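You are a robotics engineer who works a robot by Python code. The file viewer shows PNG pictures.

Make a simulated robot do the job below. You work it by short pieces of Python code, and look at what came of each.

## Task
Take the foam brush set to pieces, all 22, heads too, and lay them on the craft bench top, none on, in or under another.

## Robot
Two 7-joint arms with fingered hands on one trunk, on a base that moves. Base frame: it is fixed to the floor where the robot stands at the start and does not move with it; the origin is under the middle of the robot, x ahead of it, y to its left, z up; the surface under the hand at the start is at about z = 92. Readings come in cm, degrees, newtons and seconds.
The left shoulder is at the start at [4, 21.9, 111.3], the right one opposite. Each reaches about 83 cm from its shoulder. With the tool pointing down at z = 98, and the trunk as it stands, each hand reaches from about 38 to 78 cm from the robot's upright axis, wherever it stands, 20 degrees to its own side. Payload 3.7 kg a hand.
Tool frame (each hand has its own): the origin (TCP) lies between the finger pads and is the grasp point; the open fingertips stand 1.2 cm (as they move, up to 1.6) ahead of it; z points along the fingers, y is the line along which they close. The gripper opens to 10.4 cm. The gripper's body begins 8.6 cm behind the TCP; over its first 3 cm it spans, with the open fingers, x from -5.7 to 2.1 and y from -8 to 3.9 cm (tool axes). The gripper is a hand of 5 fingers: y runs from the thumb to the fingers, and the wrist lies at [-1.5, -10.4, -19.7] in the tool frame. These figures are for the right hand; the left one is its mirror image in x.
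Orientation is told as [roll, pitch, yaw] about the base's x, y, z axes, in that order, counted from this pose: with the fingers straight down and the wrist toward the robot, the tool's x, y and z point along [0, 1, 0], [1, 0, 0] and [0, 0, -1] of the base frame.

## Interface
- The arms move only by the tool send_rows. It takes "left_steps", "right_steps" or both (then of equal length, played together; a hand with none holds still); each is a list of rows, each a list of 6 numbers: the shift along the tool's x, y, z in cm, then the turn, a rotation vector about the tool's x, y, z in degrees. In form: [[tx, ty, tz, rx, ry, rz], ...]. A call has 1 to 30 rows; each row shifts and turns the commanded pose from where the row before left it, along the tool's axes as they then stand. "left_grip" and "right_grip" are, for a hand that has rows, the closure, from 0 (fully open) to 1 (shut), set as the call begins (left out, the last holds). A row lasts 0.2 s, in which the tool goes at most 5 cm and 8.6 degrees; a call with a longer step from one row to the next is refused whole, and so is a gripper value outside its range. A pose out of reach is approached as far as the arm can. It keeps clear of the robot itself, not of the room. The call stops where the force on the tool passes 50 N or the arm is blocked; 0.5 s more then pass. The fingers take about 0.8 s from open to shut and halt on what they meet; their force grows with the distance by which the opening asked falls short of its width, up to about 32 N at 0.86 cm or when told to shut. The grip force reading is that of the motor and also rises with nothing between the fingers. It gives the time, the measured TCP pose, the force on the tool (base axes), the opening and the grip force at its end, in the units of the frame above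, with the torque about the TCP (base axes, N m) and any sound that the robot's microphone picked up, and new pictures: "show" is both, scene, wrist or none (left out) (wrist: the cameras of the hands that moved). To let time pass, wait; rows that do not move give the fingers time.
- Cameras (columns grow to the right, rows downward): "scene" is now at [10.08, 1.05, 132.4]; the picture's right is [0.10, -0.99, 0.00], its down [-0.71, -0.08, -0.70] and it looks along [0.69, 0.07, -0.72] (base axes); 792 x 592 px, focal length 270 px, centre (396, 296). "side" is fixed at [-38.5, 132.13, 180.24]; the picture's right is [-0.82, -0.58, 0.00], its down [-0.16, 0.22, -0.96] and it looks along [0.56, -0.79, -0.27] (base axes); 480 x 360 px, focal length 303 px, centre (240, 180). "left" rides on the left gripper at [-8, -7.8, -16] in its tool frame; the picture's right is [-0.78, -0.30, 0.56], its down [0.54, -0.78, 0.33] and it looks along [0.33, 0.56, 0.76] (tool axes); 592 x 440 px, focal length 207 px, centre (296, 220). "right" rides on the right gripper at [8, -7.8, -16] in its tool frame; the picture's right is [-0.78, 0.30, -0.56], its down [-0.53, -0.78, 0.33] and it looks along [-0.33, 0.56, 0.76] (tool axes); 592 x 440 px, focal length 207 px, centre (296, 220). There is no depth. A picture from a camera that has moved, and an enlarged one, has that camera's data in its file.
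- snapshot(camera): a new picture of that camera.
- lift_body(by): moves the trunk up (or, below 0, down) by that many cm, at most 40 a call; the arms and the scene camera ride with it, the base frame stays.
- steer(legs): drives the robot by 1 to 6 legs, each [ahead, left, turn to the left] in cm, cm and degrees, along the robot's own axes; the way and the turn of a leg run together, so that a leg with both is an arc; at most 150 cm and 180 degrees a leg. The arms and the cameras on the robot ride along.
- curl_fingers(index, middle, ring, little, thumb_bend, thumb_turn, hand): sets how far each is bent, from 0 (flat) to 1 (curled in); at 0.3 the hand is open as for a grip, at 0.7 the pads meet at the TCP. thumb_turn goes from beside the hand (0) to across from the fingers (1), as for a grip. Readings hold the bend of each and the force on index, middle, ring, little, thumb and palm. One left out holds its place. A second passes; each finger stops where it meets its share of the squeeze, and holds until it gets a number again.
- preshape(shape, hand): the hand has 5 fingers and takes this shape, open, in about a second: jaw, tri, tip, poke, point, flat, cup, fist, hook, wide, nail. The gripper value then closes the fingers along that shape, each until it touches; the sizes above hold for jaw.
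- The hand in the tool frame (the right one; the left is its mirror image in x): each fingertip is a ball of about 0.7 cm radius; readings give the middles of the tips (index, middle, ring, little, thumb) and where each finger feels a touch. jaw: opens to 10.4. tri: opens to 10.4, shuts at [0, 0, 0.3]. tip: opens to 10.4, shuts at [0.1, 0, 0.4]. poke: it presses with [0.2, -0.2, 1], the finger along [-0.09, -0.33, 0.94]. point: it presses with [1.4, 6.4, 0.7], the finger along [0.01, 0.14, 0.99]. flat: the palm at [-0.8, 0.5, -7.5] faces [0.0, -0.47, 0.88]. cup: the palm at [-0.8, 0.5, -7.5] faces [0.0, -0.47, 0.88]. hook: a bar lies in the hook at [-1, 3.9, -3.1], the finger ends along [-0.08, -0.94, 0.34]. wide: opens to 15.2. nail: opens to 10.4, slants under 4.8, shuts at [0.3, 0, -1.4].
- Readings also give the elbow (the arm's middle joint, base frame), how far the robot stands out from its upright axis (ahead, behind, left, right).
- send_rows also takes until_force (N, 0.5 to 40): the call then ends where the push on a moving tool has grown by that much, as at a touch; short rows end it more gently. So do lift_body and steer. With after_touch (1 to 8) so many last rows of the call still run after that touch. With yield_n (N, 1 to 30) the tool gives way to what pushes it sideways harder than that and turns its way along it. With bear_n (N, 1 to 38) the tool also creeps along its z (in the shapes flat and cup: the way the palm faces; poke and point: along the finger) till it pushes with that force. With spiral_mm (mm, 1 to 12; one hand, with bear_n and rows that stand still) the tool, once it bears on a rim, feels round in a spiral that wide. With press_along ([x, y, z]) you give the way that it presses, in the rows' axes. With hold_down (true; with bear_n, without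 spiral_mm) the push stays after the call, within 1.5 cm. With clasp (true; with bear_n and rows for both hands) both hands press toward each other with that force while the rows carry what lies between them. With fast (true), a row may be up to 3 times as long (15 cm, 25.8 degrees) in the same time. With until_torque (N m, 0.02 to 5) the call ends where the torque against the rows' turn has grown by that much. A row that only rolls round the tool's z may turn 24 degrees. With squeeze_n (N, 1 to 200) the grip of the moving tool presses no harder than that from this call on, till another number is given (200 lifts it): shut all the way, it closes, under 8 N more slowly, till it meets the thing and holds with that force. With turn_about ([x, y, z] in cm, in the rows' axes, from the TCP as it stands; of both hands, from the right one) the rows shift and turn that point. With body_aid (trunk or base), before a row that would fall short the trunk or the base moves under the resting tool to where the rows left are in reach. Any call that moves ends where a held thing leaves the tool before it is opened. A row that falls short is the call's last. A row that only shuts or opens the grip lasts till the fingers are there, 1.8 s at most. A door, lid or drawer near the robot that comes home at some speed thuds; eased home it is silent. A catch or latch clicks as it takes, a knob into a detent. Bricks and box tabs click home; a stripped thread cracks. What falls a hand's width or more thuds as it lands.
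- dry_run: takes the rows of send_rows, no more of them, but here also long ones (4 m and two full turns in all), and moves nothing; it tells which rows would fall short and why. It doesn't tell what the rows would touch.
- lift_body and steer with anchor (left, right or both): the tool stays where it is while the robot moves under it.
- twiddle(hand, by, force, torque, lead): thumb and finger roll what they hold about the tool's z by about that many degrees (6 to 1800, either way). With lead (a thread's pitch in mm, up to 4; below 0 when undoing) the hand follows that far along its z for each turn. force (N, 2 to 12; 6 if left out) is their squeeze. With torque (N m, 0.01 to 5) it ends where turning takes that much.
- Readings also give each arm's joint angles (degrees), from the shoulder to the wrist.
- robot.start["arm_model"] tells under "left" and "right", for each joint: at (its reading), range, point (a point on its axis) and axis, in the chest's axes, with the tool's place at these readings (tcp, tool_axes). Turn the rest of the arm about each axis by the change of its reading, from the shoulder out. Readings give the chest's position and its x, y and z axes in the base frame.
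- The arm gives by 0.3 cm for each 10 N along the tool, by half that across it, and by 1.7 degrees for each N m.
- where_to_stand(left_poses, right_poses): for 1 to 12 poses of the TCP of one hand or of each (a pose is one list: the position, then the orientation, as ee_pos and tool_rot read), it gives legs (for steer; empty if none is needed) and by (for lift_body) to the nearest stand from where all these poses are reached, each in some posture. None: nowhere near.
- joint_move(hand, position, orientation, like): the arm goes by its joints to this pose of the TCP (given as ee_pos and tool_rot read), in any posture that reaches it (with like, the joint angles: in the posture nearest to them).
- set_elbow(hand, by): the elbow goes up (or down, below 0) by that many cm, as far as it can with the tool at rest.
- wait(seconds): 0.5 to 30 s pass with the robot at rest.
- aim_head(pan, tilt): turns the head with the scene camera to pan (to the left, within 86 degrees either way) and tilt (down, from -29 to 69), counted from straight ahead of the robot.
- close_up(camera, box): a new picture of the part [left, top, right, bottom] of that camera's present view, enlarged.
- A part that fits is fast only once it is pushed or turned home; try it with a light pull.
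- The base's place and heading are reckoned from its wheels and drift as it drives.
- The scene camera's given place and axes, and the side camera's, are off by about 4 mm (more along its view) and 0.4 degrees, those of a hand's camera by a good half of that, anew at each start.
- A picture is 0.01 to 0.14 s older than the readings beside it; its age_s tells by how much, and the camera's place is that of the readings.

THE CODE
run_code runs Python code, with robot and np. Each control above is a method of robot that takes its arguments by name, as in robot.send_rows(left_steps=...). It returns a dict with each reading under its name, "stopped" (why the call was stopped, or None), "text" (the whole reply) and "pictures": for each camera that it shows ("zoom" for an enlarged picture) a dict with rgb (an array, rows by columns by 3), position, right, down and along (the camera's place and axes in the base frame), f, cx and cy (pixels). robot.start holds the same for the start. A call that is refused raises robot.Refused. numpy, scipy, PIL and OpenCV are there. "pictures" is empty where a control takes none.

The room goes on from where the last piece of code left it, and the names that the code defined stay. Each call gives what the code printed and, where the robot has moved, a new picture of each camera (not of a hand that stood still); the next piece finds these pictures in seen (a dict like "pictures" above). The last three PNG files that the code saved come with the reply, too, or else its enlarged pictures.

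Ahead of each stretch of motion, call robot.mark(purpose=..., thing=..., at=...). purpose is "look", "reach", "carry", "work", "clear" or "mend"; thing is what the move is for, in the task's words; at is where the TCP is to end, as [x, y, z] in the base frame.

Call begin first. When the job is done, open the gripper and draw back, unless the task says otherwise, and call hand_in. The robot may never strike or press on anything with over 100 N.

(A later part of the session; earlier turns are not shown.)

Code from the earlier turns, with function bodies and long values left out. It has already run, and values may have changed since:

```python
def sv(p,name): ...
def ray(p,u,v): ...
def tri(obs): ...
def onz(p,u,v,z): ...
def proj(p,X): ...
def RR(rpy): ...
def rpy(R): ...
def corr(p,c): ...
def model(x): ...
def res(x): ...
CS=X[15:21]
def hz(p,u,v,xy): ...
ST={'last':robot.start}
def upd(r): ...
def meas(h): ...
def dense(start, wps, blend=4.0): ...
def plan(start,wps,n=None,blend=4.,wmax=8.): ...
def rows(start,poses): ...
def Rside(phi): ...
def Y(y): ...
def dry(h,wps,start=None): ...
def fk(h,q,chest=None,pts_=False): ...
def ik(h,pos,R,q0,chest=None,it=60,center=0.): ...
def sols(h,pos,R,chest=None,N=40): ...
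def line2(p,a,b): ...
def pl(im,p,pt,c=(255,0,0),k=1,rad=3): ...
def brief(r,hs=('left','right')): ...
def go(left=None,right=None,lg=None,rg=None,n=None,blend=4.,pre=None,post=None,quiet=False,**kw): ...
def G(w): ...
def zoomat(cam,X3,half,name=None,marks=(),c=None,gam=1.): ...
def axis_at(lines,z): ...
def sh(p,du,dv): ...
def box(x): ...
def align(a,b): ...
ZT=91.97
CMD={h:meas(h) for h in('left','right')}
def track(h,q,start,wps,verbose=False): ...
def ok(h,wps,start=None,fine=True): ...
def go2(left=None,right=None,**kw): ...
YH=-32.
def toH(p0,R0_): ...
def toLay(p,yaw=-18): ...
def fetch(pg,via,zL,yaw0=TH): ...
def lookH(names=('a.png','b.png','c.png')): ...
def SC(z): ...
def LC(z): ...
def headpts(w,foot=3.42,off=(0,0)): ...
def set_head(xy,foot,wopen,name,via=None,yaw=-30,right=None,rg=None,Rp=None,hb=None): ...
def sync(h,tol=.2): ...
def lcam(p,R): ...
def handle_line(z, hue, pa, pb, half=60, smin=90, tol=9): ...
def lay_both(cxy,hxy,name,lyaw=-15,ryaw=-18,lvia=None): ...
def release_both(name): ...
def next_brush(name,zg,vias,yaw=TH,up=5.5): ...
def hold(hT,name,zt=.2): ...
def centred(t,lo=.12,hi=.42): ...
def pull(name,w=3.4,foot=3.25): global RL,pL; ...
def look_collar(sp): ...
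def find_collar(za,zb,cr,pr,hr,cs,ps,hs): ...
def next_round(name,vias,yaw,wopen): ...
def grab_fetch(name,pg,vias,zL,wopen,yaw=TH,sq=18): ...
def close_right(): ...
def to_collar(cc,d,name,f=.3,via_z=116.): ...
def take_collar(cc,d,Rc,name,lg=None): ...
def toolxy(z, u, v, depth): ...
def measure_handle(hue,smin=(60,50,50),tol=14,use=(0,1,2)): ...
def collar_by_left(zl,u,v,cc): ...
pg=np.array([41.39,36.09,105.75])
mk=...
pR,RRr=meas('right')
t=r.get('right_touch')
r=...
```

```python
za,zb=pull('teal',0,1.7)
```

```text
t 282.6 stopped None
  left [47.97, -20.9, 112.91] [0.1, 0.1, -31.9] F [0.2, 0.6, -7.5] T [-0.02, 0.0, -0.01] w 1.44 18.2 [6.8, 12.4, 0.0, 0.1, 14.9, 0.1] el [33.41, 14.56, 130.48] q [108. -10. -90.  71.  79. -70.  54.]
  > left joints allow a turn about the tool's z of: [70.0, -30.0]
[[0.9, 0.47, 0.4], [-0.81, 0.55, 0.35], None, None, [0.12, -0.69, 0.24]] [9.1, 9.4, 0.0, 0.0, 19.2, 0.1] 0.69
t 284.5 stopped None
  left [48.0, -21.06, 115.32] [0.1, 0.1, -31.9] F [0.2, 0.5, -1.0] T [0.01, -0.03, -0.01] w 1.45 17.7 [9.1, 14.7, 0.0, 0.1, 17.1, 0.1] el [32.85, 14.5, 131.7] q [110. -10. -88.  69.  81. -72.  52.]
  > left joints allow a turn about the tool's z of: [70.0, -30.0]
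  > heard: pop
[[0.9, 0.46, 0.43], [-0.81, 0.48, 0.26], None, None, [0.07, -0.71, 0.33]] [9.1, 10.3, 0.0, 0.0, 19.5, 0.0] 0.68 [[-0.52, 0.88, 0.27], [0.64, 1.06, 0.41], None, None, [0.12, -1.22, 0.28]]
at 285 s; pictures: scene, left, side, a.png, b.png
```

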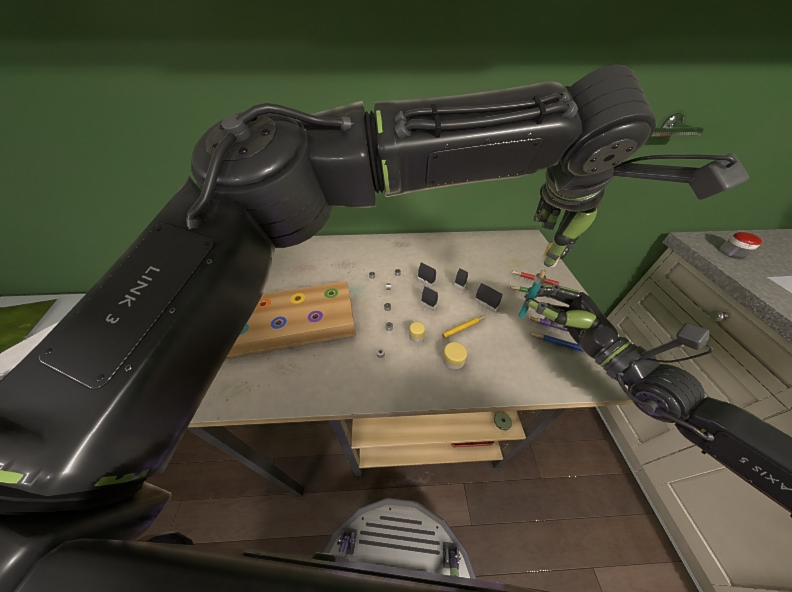

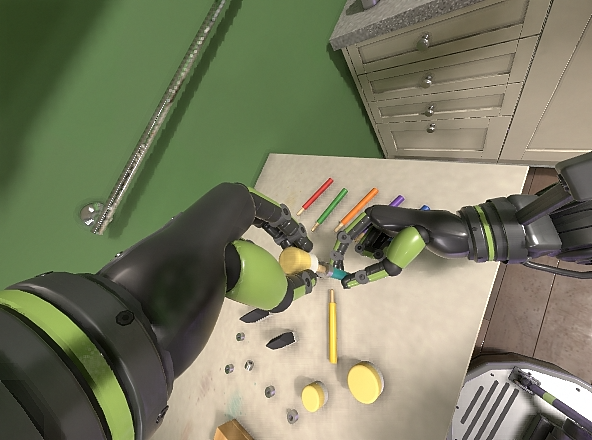

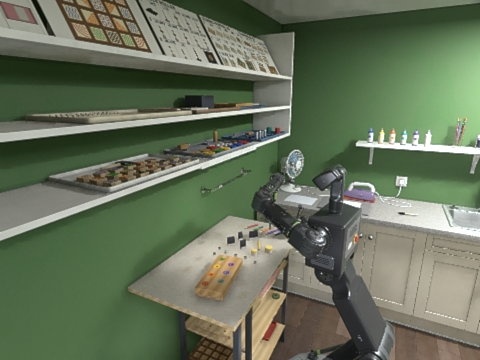

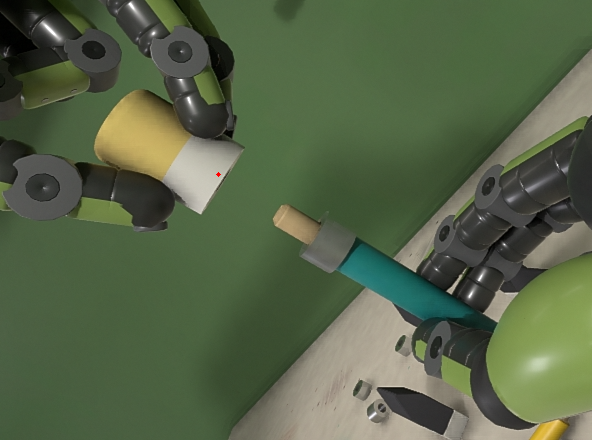

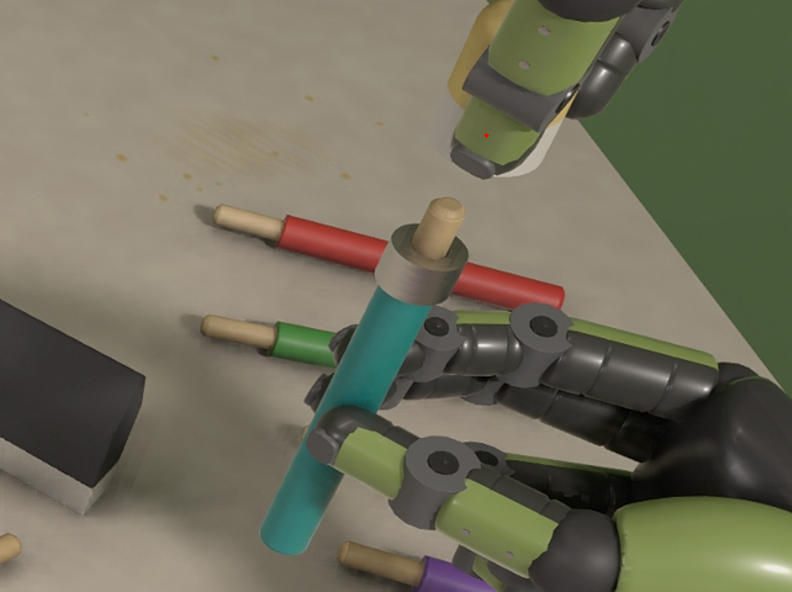

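```python
sync('left',.1)
sp=set_head((38.5,1.5),1.85,3.5,'teal',via=[(45,-11,115)],yaw=-22)
za,zb=look_collar(sp)
```

```text
t 287.5 stopped None
  left [38.47, 1.45, 94.39] [0.1, 0.2, -22.1] F [0.3, 0.0, -0.3] T [0.02, 0.0, 0.02] w 1.43 18.2 [6.1, 13.1, 0.0, 0.0, 15.8, 0.1] el [32.8, 34.75, 122.03] q [  93.   27. -109.  128.   43.  -72.   91.]
  > left joints allow a turn about the tool's z of: [50.0, -90.0]
t 289.0 stopped stopped in row 5 (left hand): the force on the tool changed by as much as was asked; the commanded pose now lies on the row's line, as far along as the tool got
  left [38.56, 1.43, 93.61] [0.1, 0.2, -22.1] F [0.4, -0.1, 1.9] T [0.01, -0.01, 0.04] w 1.44 18.4 [6.2, 13.5, 0.0, 0.0, 16.1, 0.0] el [32.95, 34.46, 121.56] q [  92.   27. -109.  128.   42.  -72.   92.]
  > left joints allow a turn about the tool's z of: [50.0, -90.0]
  > stopped in row 5 (left hand): the force on the tool changed by as much as was asked; the commanded pose now lies on the row's line, as far along as the tool got
t 290.5 stopped None
  left [38.56, 1.45, 93.58] [0.1, 0.2, -22.1] F [-0.6, 0.3, 0.6] T [0.01, -0.01, 0.0] w 3.52 0.1 [0.0, 0.0, 0.0, 0.0, 0.0, 0.1] el [32.95, 34.46, 121.56] q [  92.   27. -109.  128.   41.  -72.   92.]
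  > left joints allow a turn about the tool's z of: [50.0, -90.0]
[[0.82, 0.58, 0.33], [-1.06, 0.54, 0.37], None, None, [-0.13, -0.72, 0.29]] [9.6, 9.5, 0.1, 0.0, 19.2, 0.0]
at 291 s; pictures: scene, left, side, a.png, b.png, c.png
```

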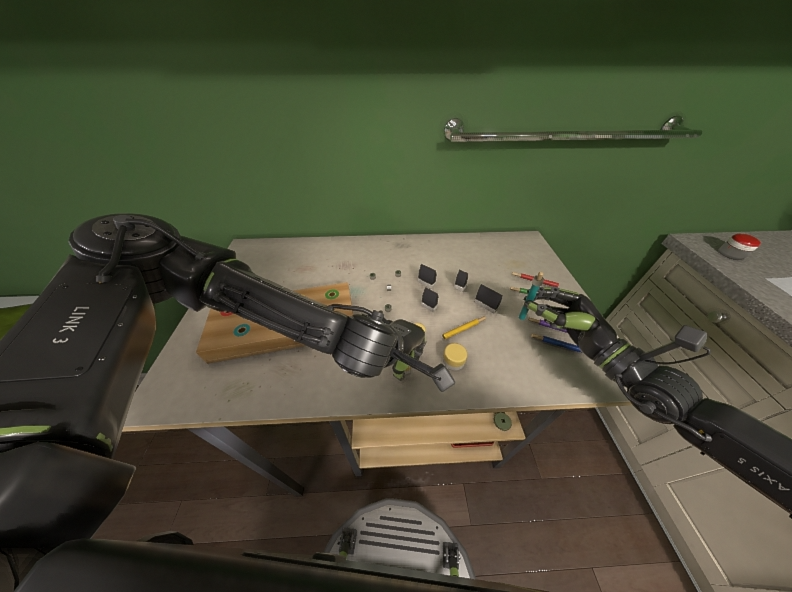

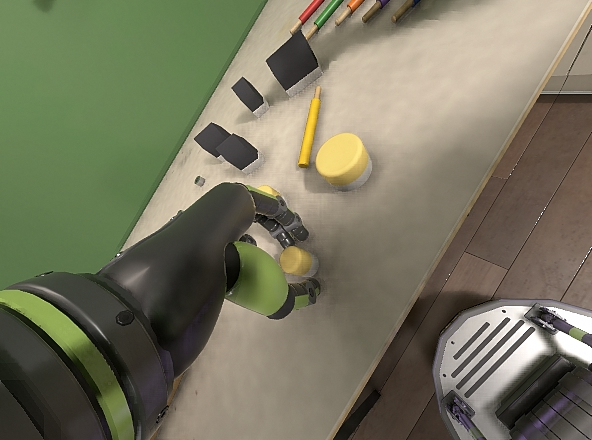

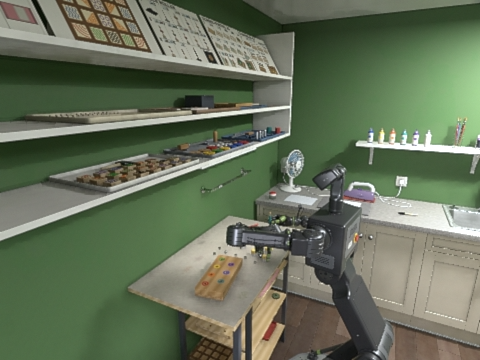

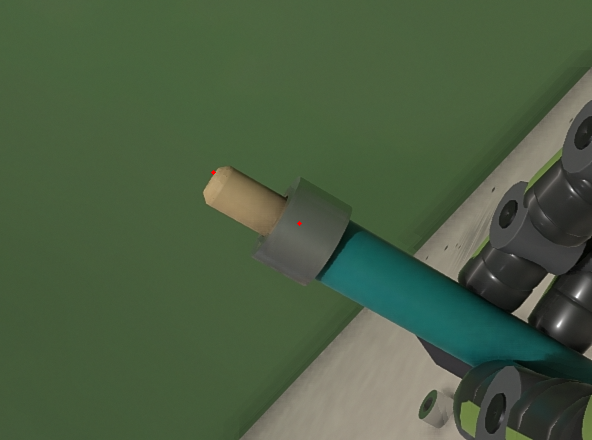

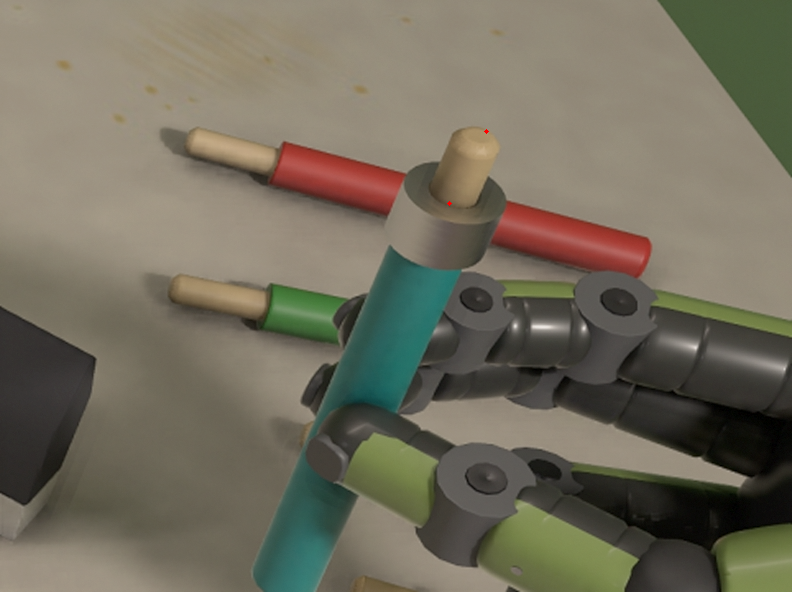

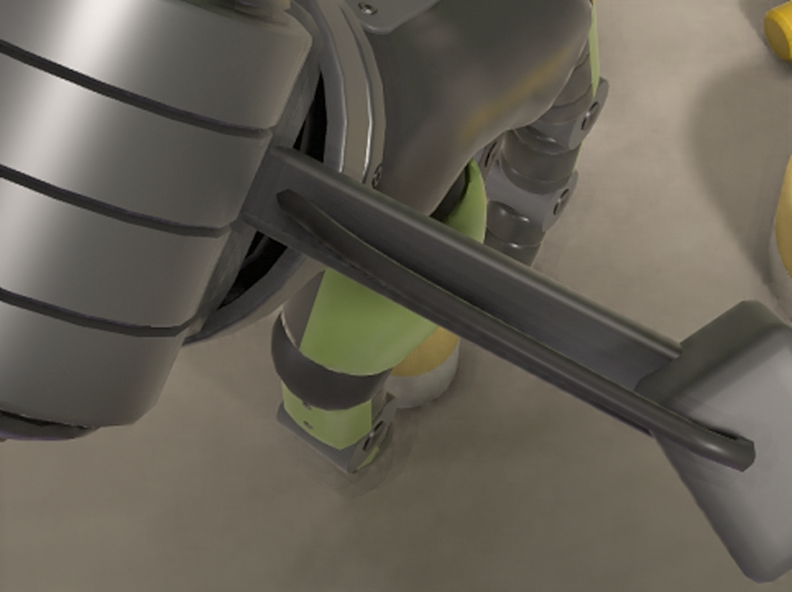

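```python
cc,d=find_collar(za,zb,(302,232),(213,184),(450,314),(445,214),(476,139),(284,572))
Rc,za,zl=to_collar(cc,d,'teal',f=.35)
```

```text
[ 48.09 -20.72 109.76] [0.02, 0.02] [-0.    0.05  1.  ] [ 4.68 -0.1   0.41]
t 294.0 stopped None
  left [48.03, -20.34, 112.94] [-2.2, -2.0, -31.8] F [-0.1, -0.2, 0.0] T [0.0, 0.02, 0.02] w 3.49 0.1 [0.0, 0.0, 0.0, 0.0, 0.1, 0.0] el [33.47, 16.35, 131.08] q [108.  -6. -91.  76.  78. -66.  58.]
  > left joints allow a turn about the tool's z of: [80.0, -40.0]
[[0.91, 0.4, 0.36], [-1.03, 0.6, 0.35], None, None, [-0.21, -0.83, 0.27]] collar in left tool [0.01 0.14 3.19]
at 294 s; pictures: scene, left, side, a.png, c.png
```

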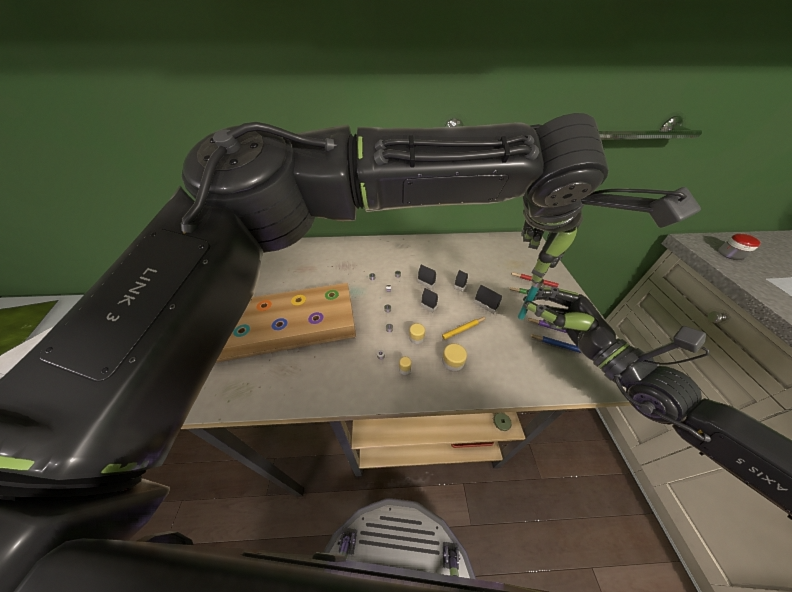

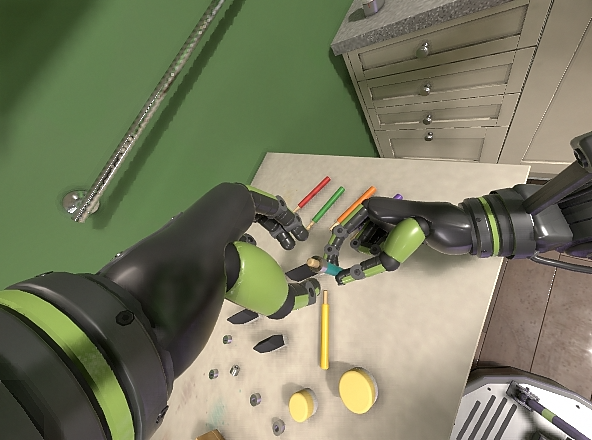

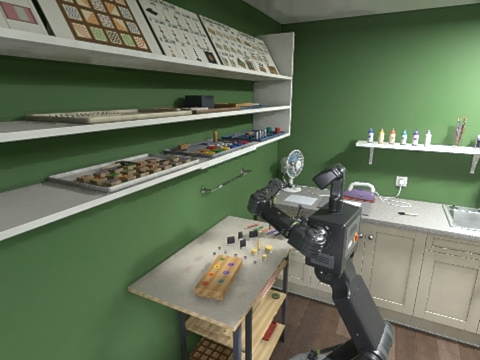

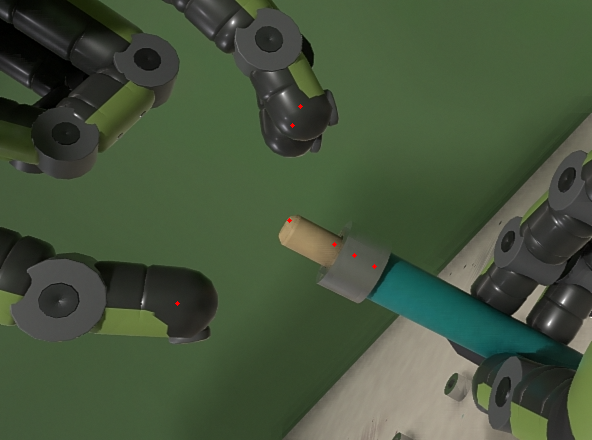

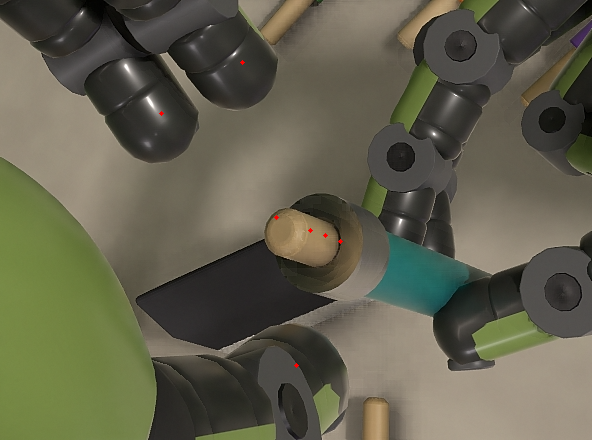

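```python
c2=collar_by_left(zl,320,241,cc);pL,RL=meas('left');dq=RL.T@(c2-cc);print(dq)
cc2=cc+RL@np.array([dq[0]*.5,dq[1]*.9,0])
print(cc2)
take_collar(cc2,d,Rc,'teal',lg=G(3.0))
```

```text
left cam [-0.24 -0.07  2.64]
[-0.19 -0.21 -0.  ]
[ 47.97 -20.56 109.75]
t 296.8 stopped None
  left [47.94, -20.42, 110.44] [-2.3, -1.9, -31.8] F [0.0, 0.2, 0.1] T [0.01, -0.03, 0.0] w 0.45 5.2 [3.6, 1.8, 0.0, 0.1, 5.6, 0.0] el [34.09, 16.38, 130.01] q [106.  -6. -93.  78.  75. -64.  60.]
  > left joints allow a turn about the tool's z of: [90.0, -40.0]
[[-0.74, 0.67, 0.52], [0.5, 0.39, 0.45], None, None, [-0.12, -0.83, 0.33]] [[0.95, 0.4, 0.36], [-0.98, 0.62, 0.23], None, None, [-0.04, -0.83, 0.28]]
Traceback (most recent call last):
  File "code101", line 4, in <module>
    take_collar(cc2,d,Rc,'teal',lg=G(3.0))
    ~~~~~~~~~~~^^^^^^^^^^^^^^^^^^^^^^^^^^^
  File "code78", line 16, in take_collar
    t=r.get('left_touch');assert t and t[4] and (t[0] or t[1]) and r['left_grip_width']>.6,'collar not held'
                                 ^^^^^^^^^^^^^^^^^^^^^^^^^^^^^^^^^^^^^^^^^^^^^^^^^^^^^^^^^
AssertionError: collar not held
at 297 s; pictures: scene, left, side
```

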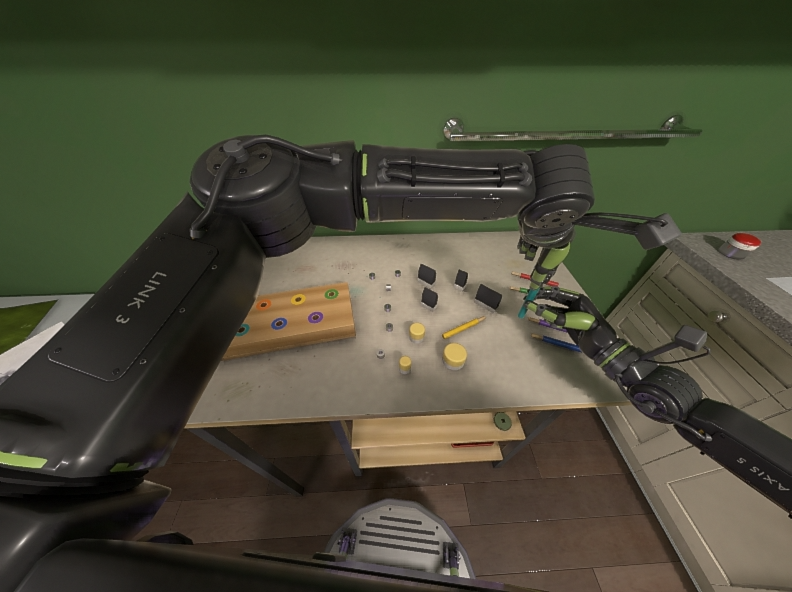

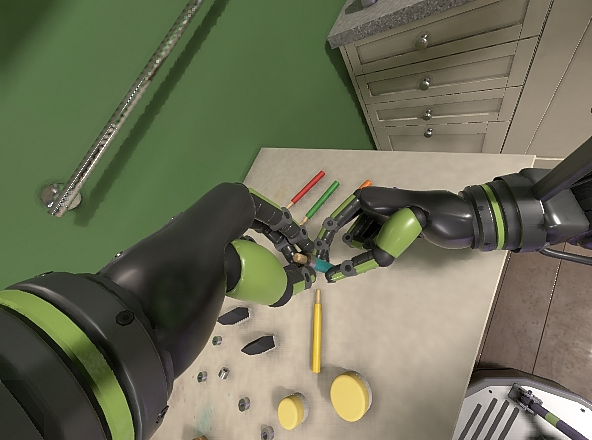

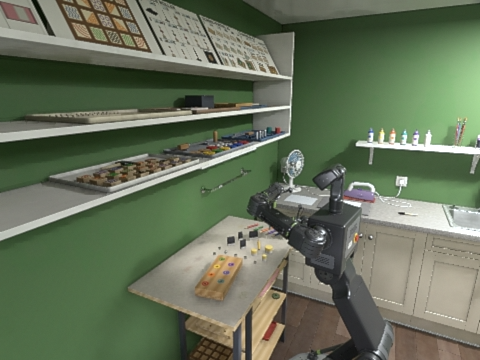

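```python
r=ST['last'];pL,RL=meas('left');print(r['left_fingertips'],r['left_finger forces'])
mk=[pL+RL@np.array(t) for t in r['left_touch'] if t]
zoomat('right',cc+[0,0,.5],40,'a.png',mk);zoomat('left',cc+[0,0,.5],37,'c.png',mk);_=zoomat('scene',cc,25,'b.png',mk,CS,.8)
```

```text
[[-0.92, 1.03, 0.55], [0.96, 0.82, 0.38], [2.43, -0.65, -5.94], [3.65, -0.81, -6.73], [-0.04, -1.4, 0.43]] [3.6, 1.8, 0.0, 0.1, 5.6, 0.0]
at 297 s; pictures: a.png, c.png, b.png
```

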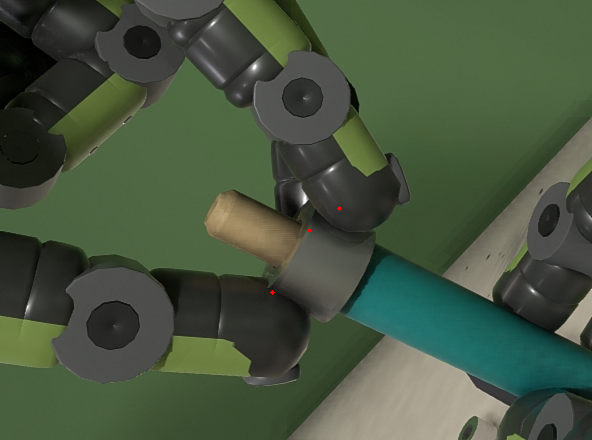

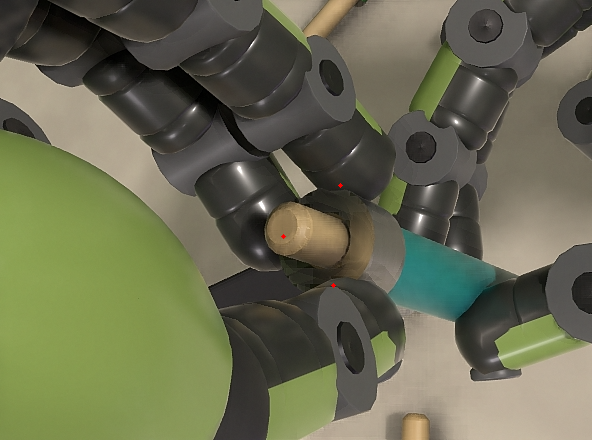

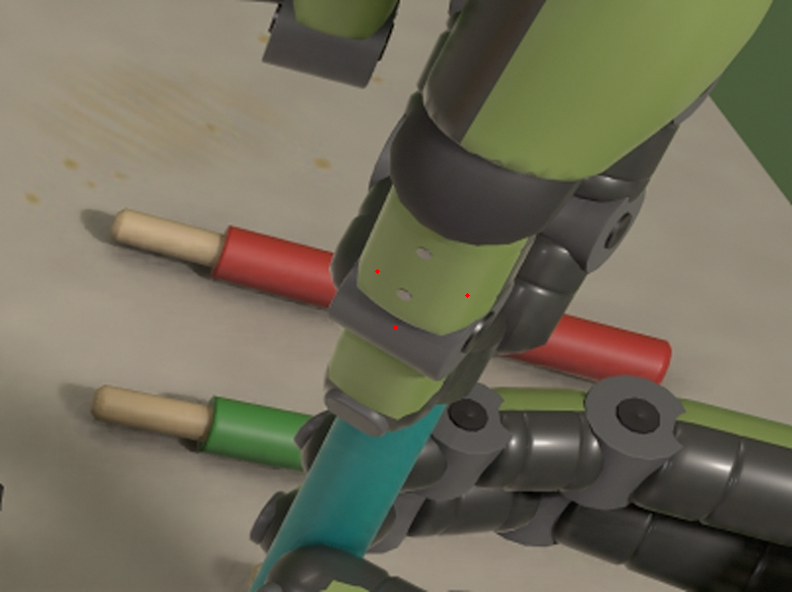

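```python
pc=CMD['left'][0].copy()
robot.mark(purpose='work',thing='collar of the teal foam brush',at=(pc+d*3.2).tolist())
r=go(left=[(pc+d*3.2,Rc,.8)],until_force=5);print(r.get('left_touch'),r.get('right_touch'))
zoomat('right',cc+[0,0,1],65,'b.png');_=zoomat('left',cc+d*3,37,'c.png')
```

```text
t 298.7 stopped None
  left [47.89, -20.28, 113.51] [-2.3, -1.9, -31.8] F [-0.3, 1.1, -0.5] T [0.02, 0.01, 0.0] w 0.5 6.9 [4.9, 2.6, 0.1, 0.0, 6.9, 0.0] el [33.77, 16.35, 130.92] q [108.  -6. -90.  76.  78. -67.  57.]
  > left joints allow a turn about the tool's z of: [80.0, -40.0]
[[-0.71, 0.72, 0.51], [0.45, 0.42, 0.42], None, None, [-0.11, -0.82, 0.27]] [[0.93, 0.45, 0.37], [-1.0, 0.55, 0.27], None, None, [-0.03, -0.84, 0.27]]
at 299 s; pictures: scene, left, side, b.png, c.png
```

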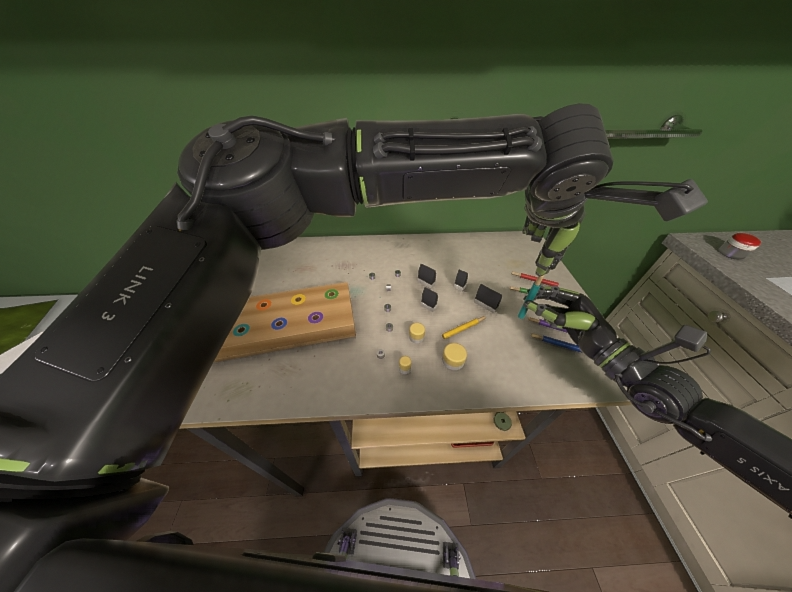

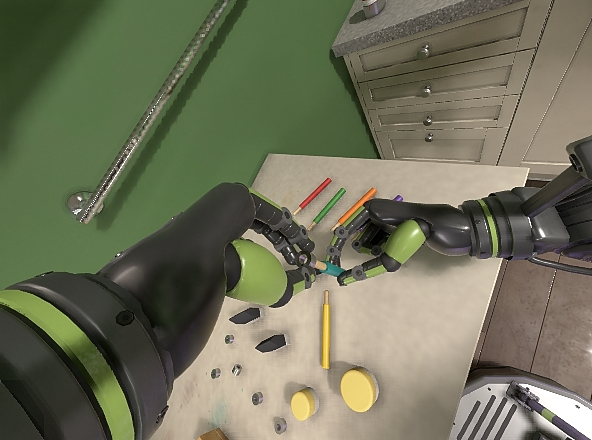

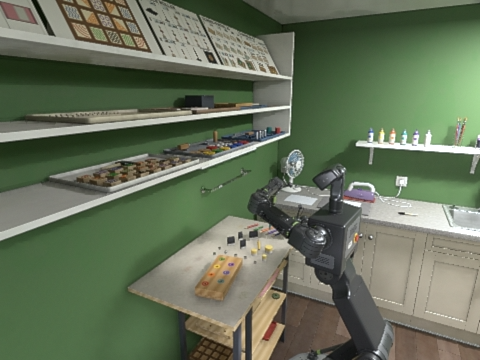

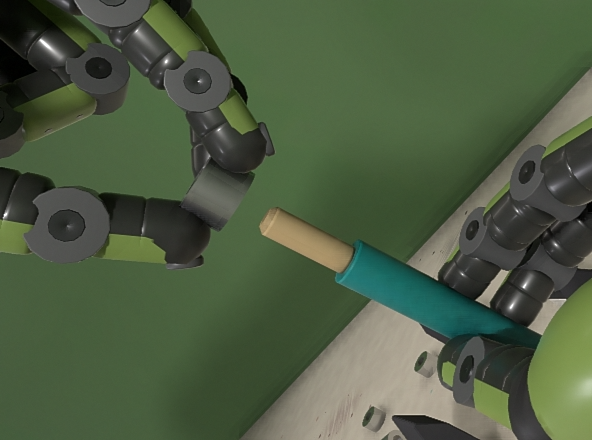

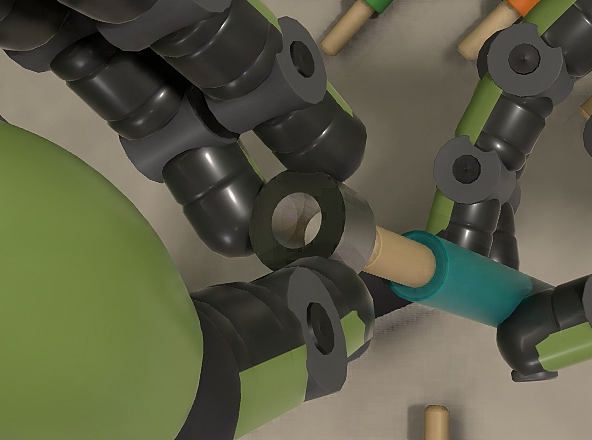

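```python
cxy=(36.5,13.);hxy=(43.7,-26.5)
cp=np.r_[cxy,ZT+1.2];hp=np.r_[hxy,ZT+1.2];p0=CMD['left'][0]
tl=ok('left',[(p0+[1,7,1],Y(YH+4),4.),(cp+[0,-.5,11],Y(-15),4.),(cp,Y(-15),2.2)])
tr=ok('right',[(hp+[-1,0,7.5],Y(-18),4.),(hp,Y(-18),2.)])
print(tl);print(tr)
if tl.startswith('every') and tr.startswith('every'):
    cp,hp=lay_both(cxy,hxy,'teal')
```

```text
every row is in reach
every row is in reach
t 303.3 stopped None
  left [36.6, 13.0, 93.56] [0.0, -0.3, -14.9] F [-0.6, -0.3, 0.1] T [0.02, 0.01, -0.01] w 0.51 4.4 [4.9, 1.8, 0.0, 0.1, 5.4, 0.1] el [25.41, 45.26, 120.84] q [  92.   51. -113.  141.   35.  -71.   88.]
  right [43.75, -26.48, 93.73] [0.2, -0.3, -18.1] F [-0.1, -0.9, 0.8] T [-0.01, -0.02, 0.04] w 0.59 19.5 [11.2, 8.9, 0.1, 0.0, 20.1, 0.0] el [16.1, -48.12, 108.05] q [  38.   58.  -46.  129. -148.   92. -109.]
  > left joints allow a turn about the tool's z of: [50.0, -90.0]
  > right joints allow a turn about the tool's z of: [290.0, -50.0]
[[-0.62, 0.73, 0.46], [0.48, 0.41, 0.49], None, None, [-0.14, -0.8, 0.27]] [[0.88, 0.38, 0.42], [-1.05, 0.49, 0.37], None, None, [-0.01, -0.75, 0.28]]
t 304.4 stopped None
  left [36.57, 13.12, 93.3] [0.0, -0.3, -14.9] F [-0.1, -0.1, 1.0] T [-0.01, 0.01, -0.02] w 0.51 4.5 [4.8, 2.0, 0.0, 0.0, 5.7, 0.0] el [25.38, 45.23, 120.93] q [  91.   51. -113.  141.   34.  -71.   89.]
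  right [43.75, -26.53, 93.3] [0.1, -0.3, -18.1] F [-0.2, -0.9, 0.5] T [0.03, 0.01, -0.01] w 0.59 20.0 [11.1, 8.9, 0.0, 0.1, 20.3, 0.0] el [16.19, -47.83, 107.74] q [  37.   58.  -46.  128. -148.   91. -109.]
  > left joints allow a turn about the tool's z of: [50.0, -90.0]
  > right joints allow a turn about the tool's z of: [290.0, -50.0]
at 304 s; pictures: scene, right, left, side, c.png, a.png, b.png
```

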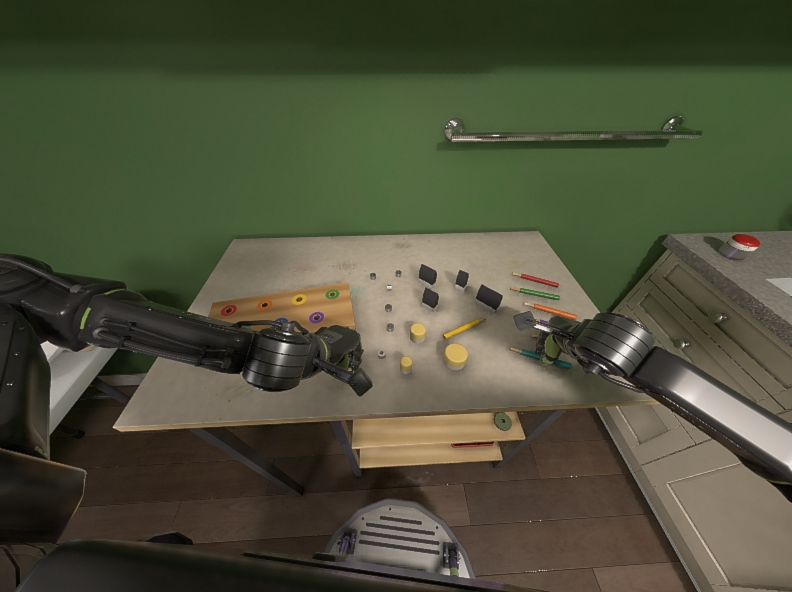

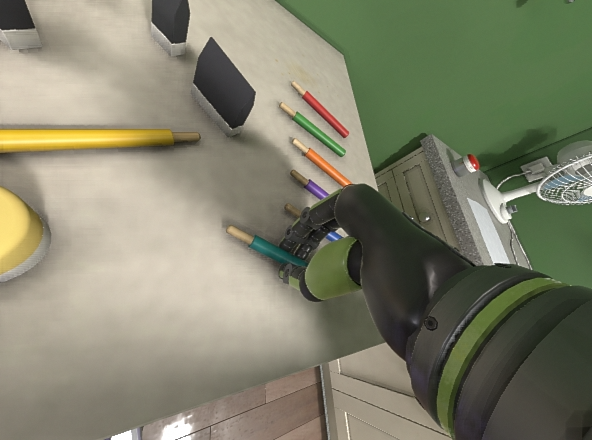

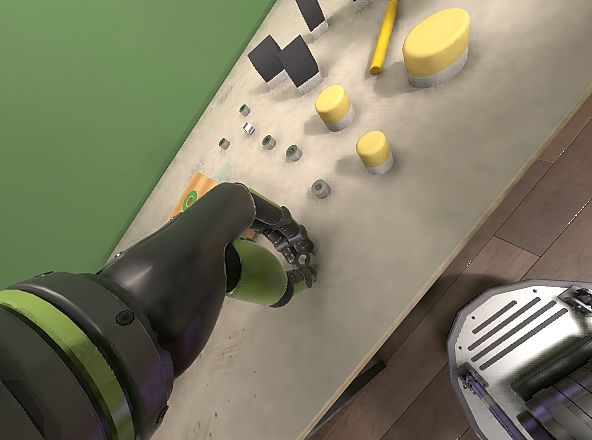

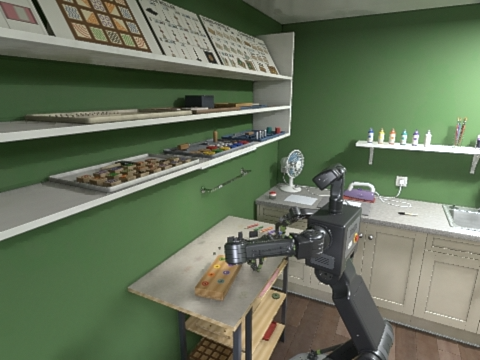

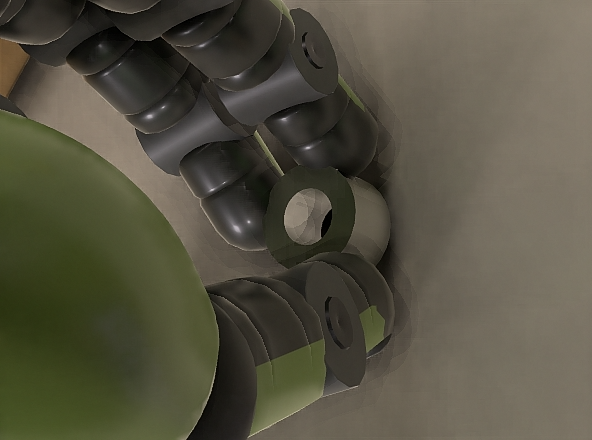

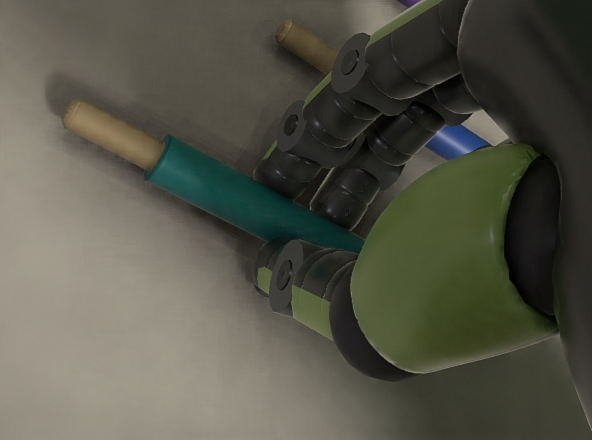

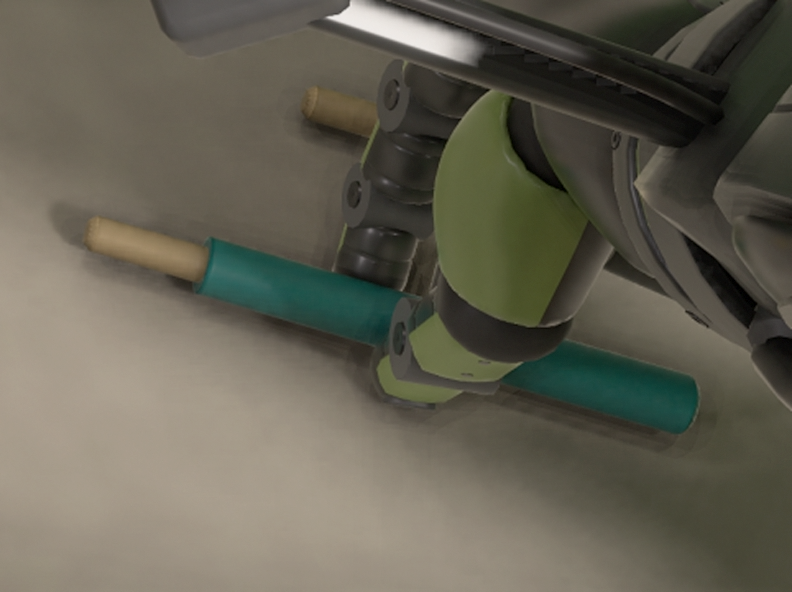

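```python
r=release_both('teal');print(r.get('left_touch'),r.get('right_touch'))
```

```text
t 306.1 stopped None
  left [36.56, 13.13, 93.3] [0.0, -0.3, -14.9] F [0.3, 0.5, -0.9] T [-0.01, -0.04, -0.03] w 2.7 0.2 [0.1, 0.1, 0.0, 0.1, 0.1, 0.0] el [25.46, 45.35, 121.15] q [  91.   51. -113.  141.   34.  -71.   89.]
  right [43.72, -26.57, 93.3] [0.1, -0.3, -18.1] F [-0.1, 0.2, 0.6] T [-0.01, 0.03, 0.01] w 2.69 0.1 [0.0, 0.0, 0.1, 0.0, 0.2, 0.1] el [15.94, -47.9, 107.65] q [  37.   58.  -46.  128. -148.   91. -109.]
  > left joints allow a turn about the tool's z of: [50.0, -90.0]
  > right joints allow a turn about the tool's z of: [290.0, -50.0]
None None
at 306 s; pictures: scene, right, left, side, c.png, a.png
```

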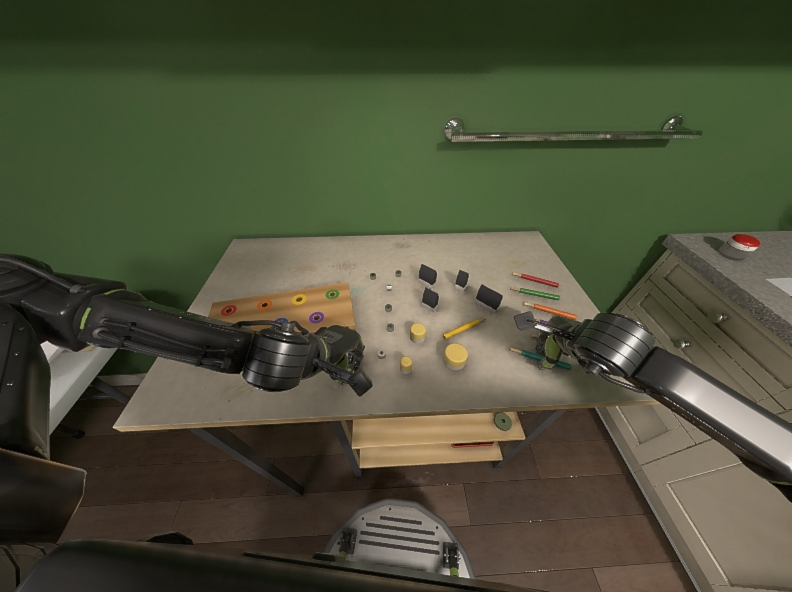

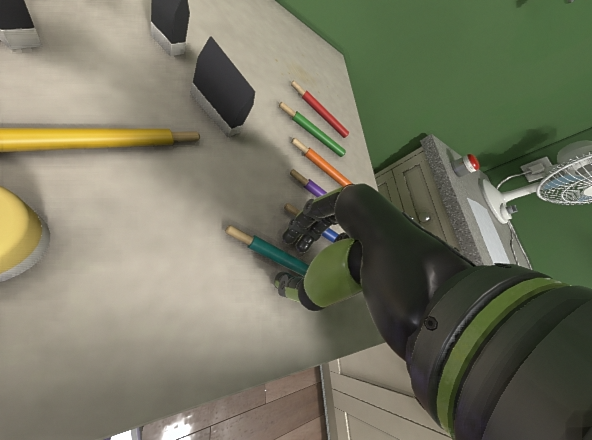

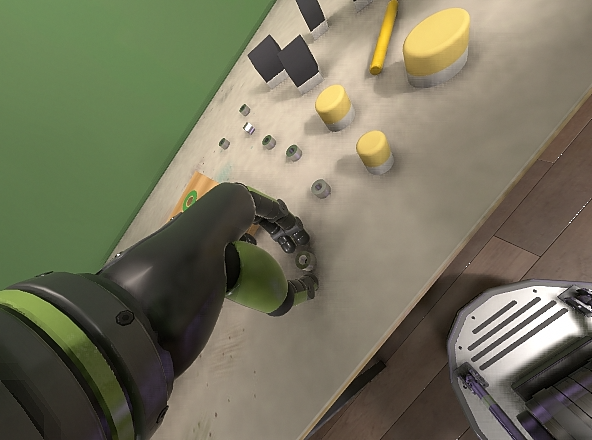

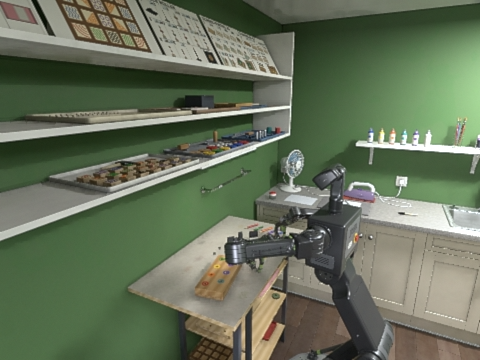

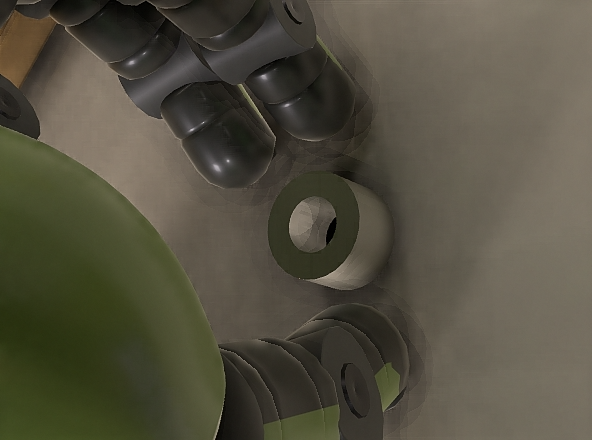

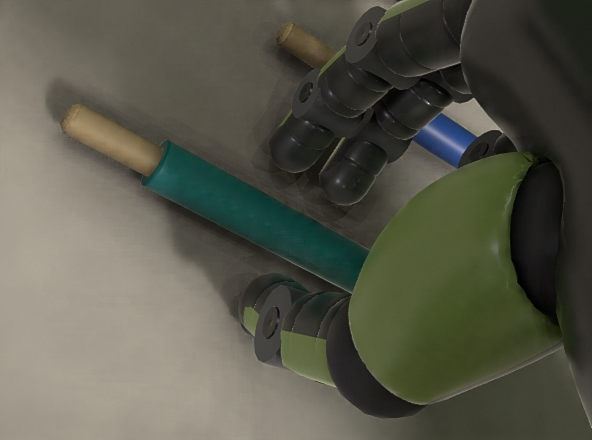

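```python
for h in('left','right'):CMD[h]=(meas(h)[0],CMD[h][1])
pl0=CMD['left'][0].copy();pr0=CMD['right'][0].copy()
EL=np.array([37,30,113.]);ER=np.array([39,-36,112.])
tl=ok('left',[(pl0+[0,0,10],Y(-15),2.5),(EL,Y(0),3.5)]);tr=ok('right',[(pr0+[0,0,10],Y(-18),2.5),(ER,Y(-22),3.5)])
print(tl,tr)
assert tl.startswith('every') and tr.startswith('every')
robot.mark(purpose='clear',thing='pieces of the foam brush set',at=EL.tolist())
r=go(left=[(pl0+[0,0,10],Y(-15),2.5)],right=[(pr0+[0,0,10],Y(-18),2.5)],quiet=True)
r=go(left=[(EL,Y(0),3.5)],right=[(ER,Y(-22),3.5)],lg=0.,rg=0.)
z=zoomat('scene',np.array([52,-5,92.]),105,'a.png',c=CS)
z=zoomat('scene',np.array([47,28,94.]),70,'b.png',c=CS)
z=zoomat('scene',np.array([53,-28,92.]),60,'c.png',c=CS)
```

```text
every row is in reach every row is in reach
!! left off by [-0.24 -0.21 -0.16]
t 309.7 stopped None
  left [36.76, 29.79, 112.84] [-0.4, -0.4, 0.1] F [-0.3, 0.7, 0.3] T [0.0, 0.01, -0.01] w 9.6 0.0 [0.0, 0.0, 0.1, 0.0, 0.0, 0.0] el [8.49, 53.06, 123.74] q [120.  84. -93. 136.  82. -83.  52.]
  right [39.1, -36.04, 111.86] [0.3, -0.1, -21.9] F [-0.6, 0.5, -0.7] T [0.01, -0.01, 0.01] w 9.55 0.0 [0.0, 0.0, 0.0, 0.0, 0.0, 0.0] el [10.82, -52.9, 119.04] q [  56.   79.  -28.  131. -111.  100. -118.]
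  > left joints allow a turn about the tool's z of: [220.0, -130.0]
  > right joints allow a turn about the tool's z of: [20.0, -40.0]
at 314 s; pictures: scene, right, left, side, a.png, b.png, c.png
```

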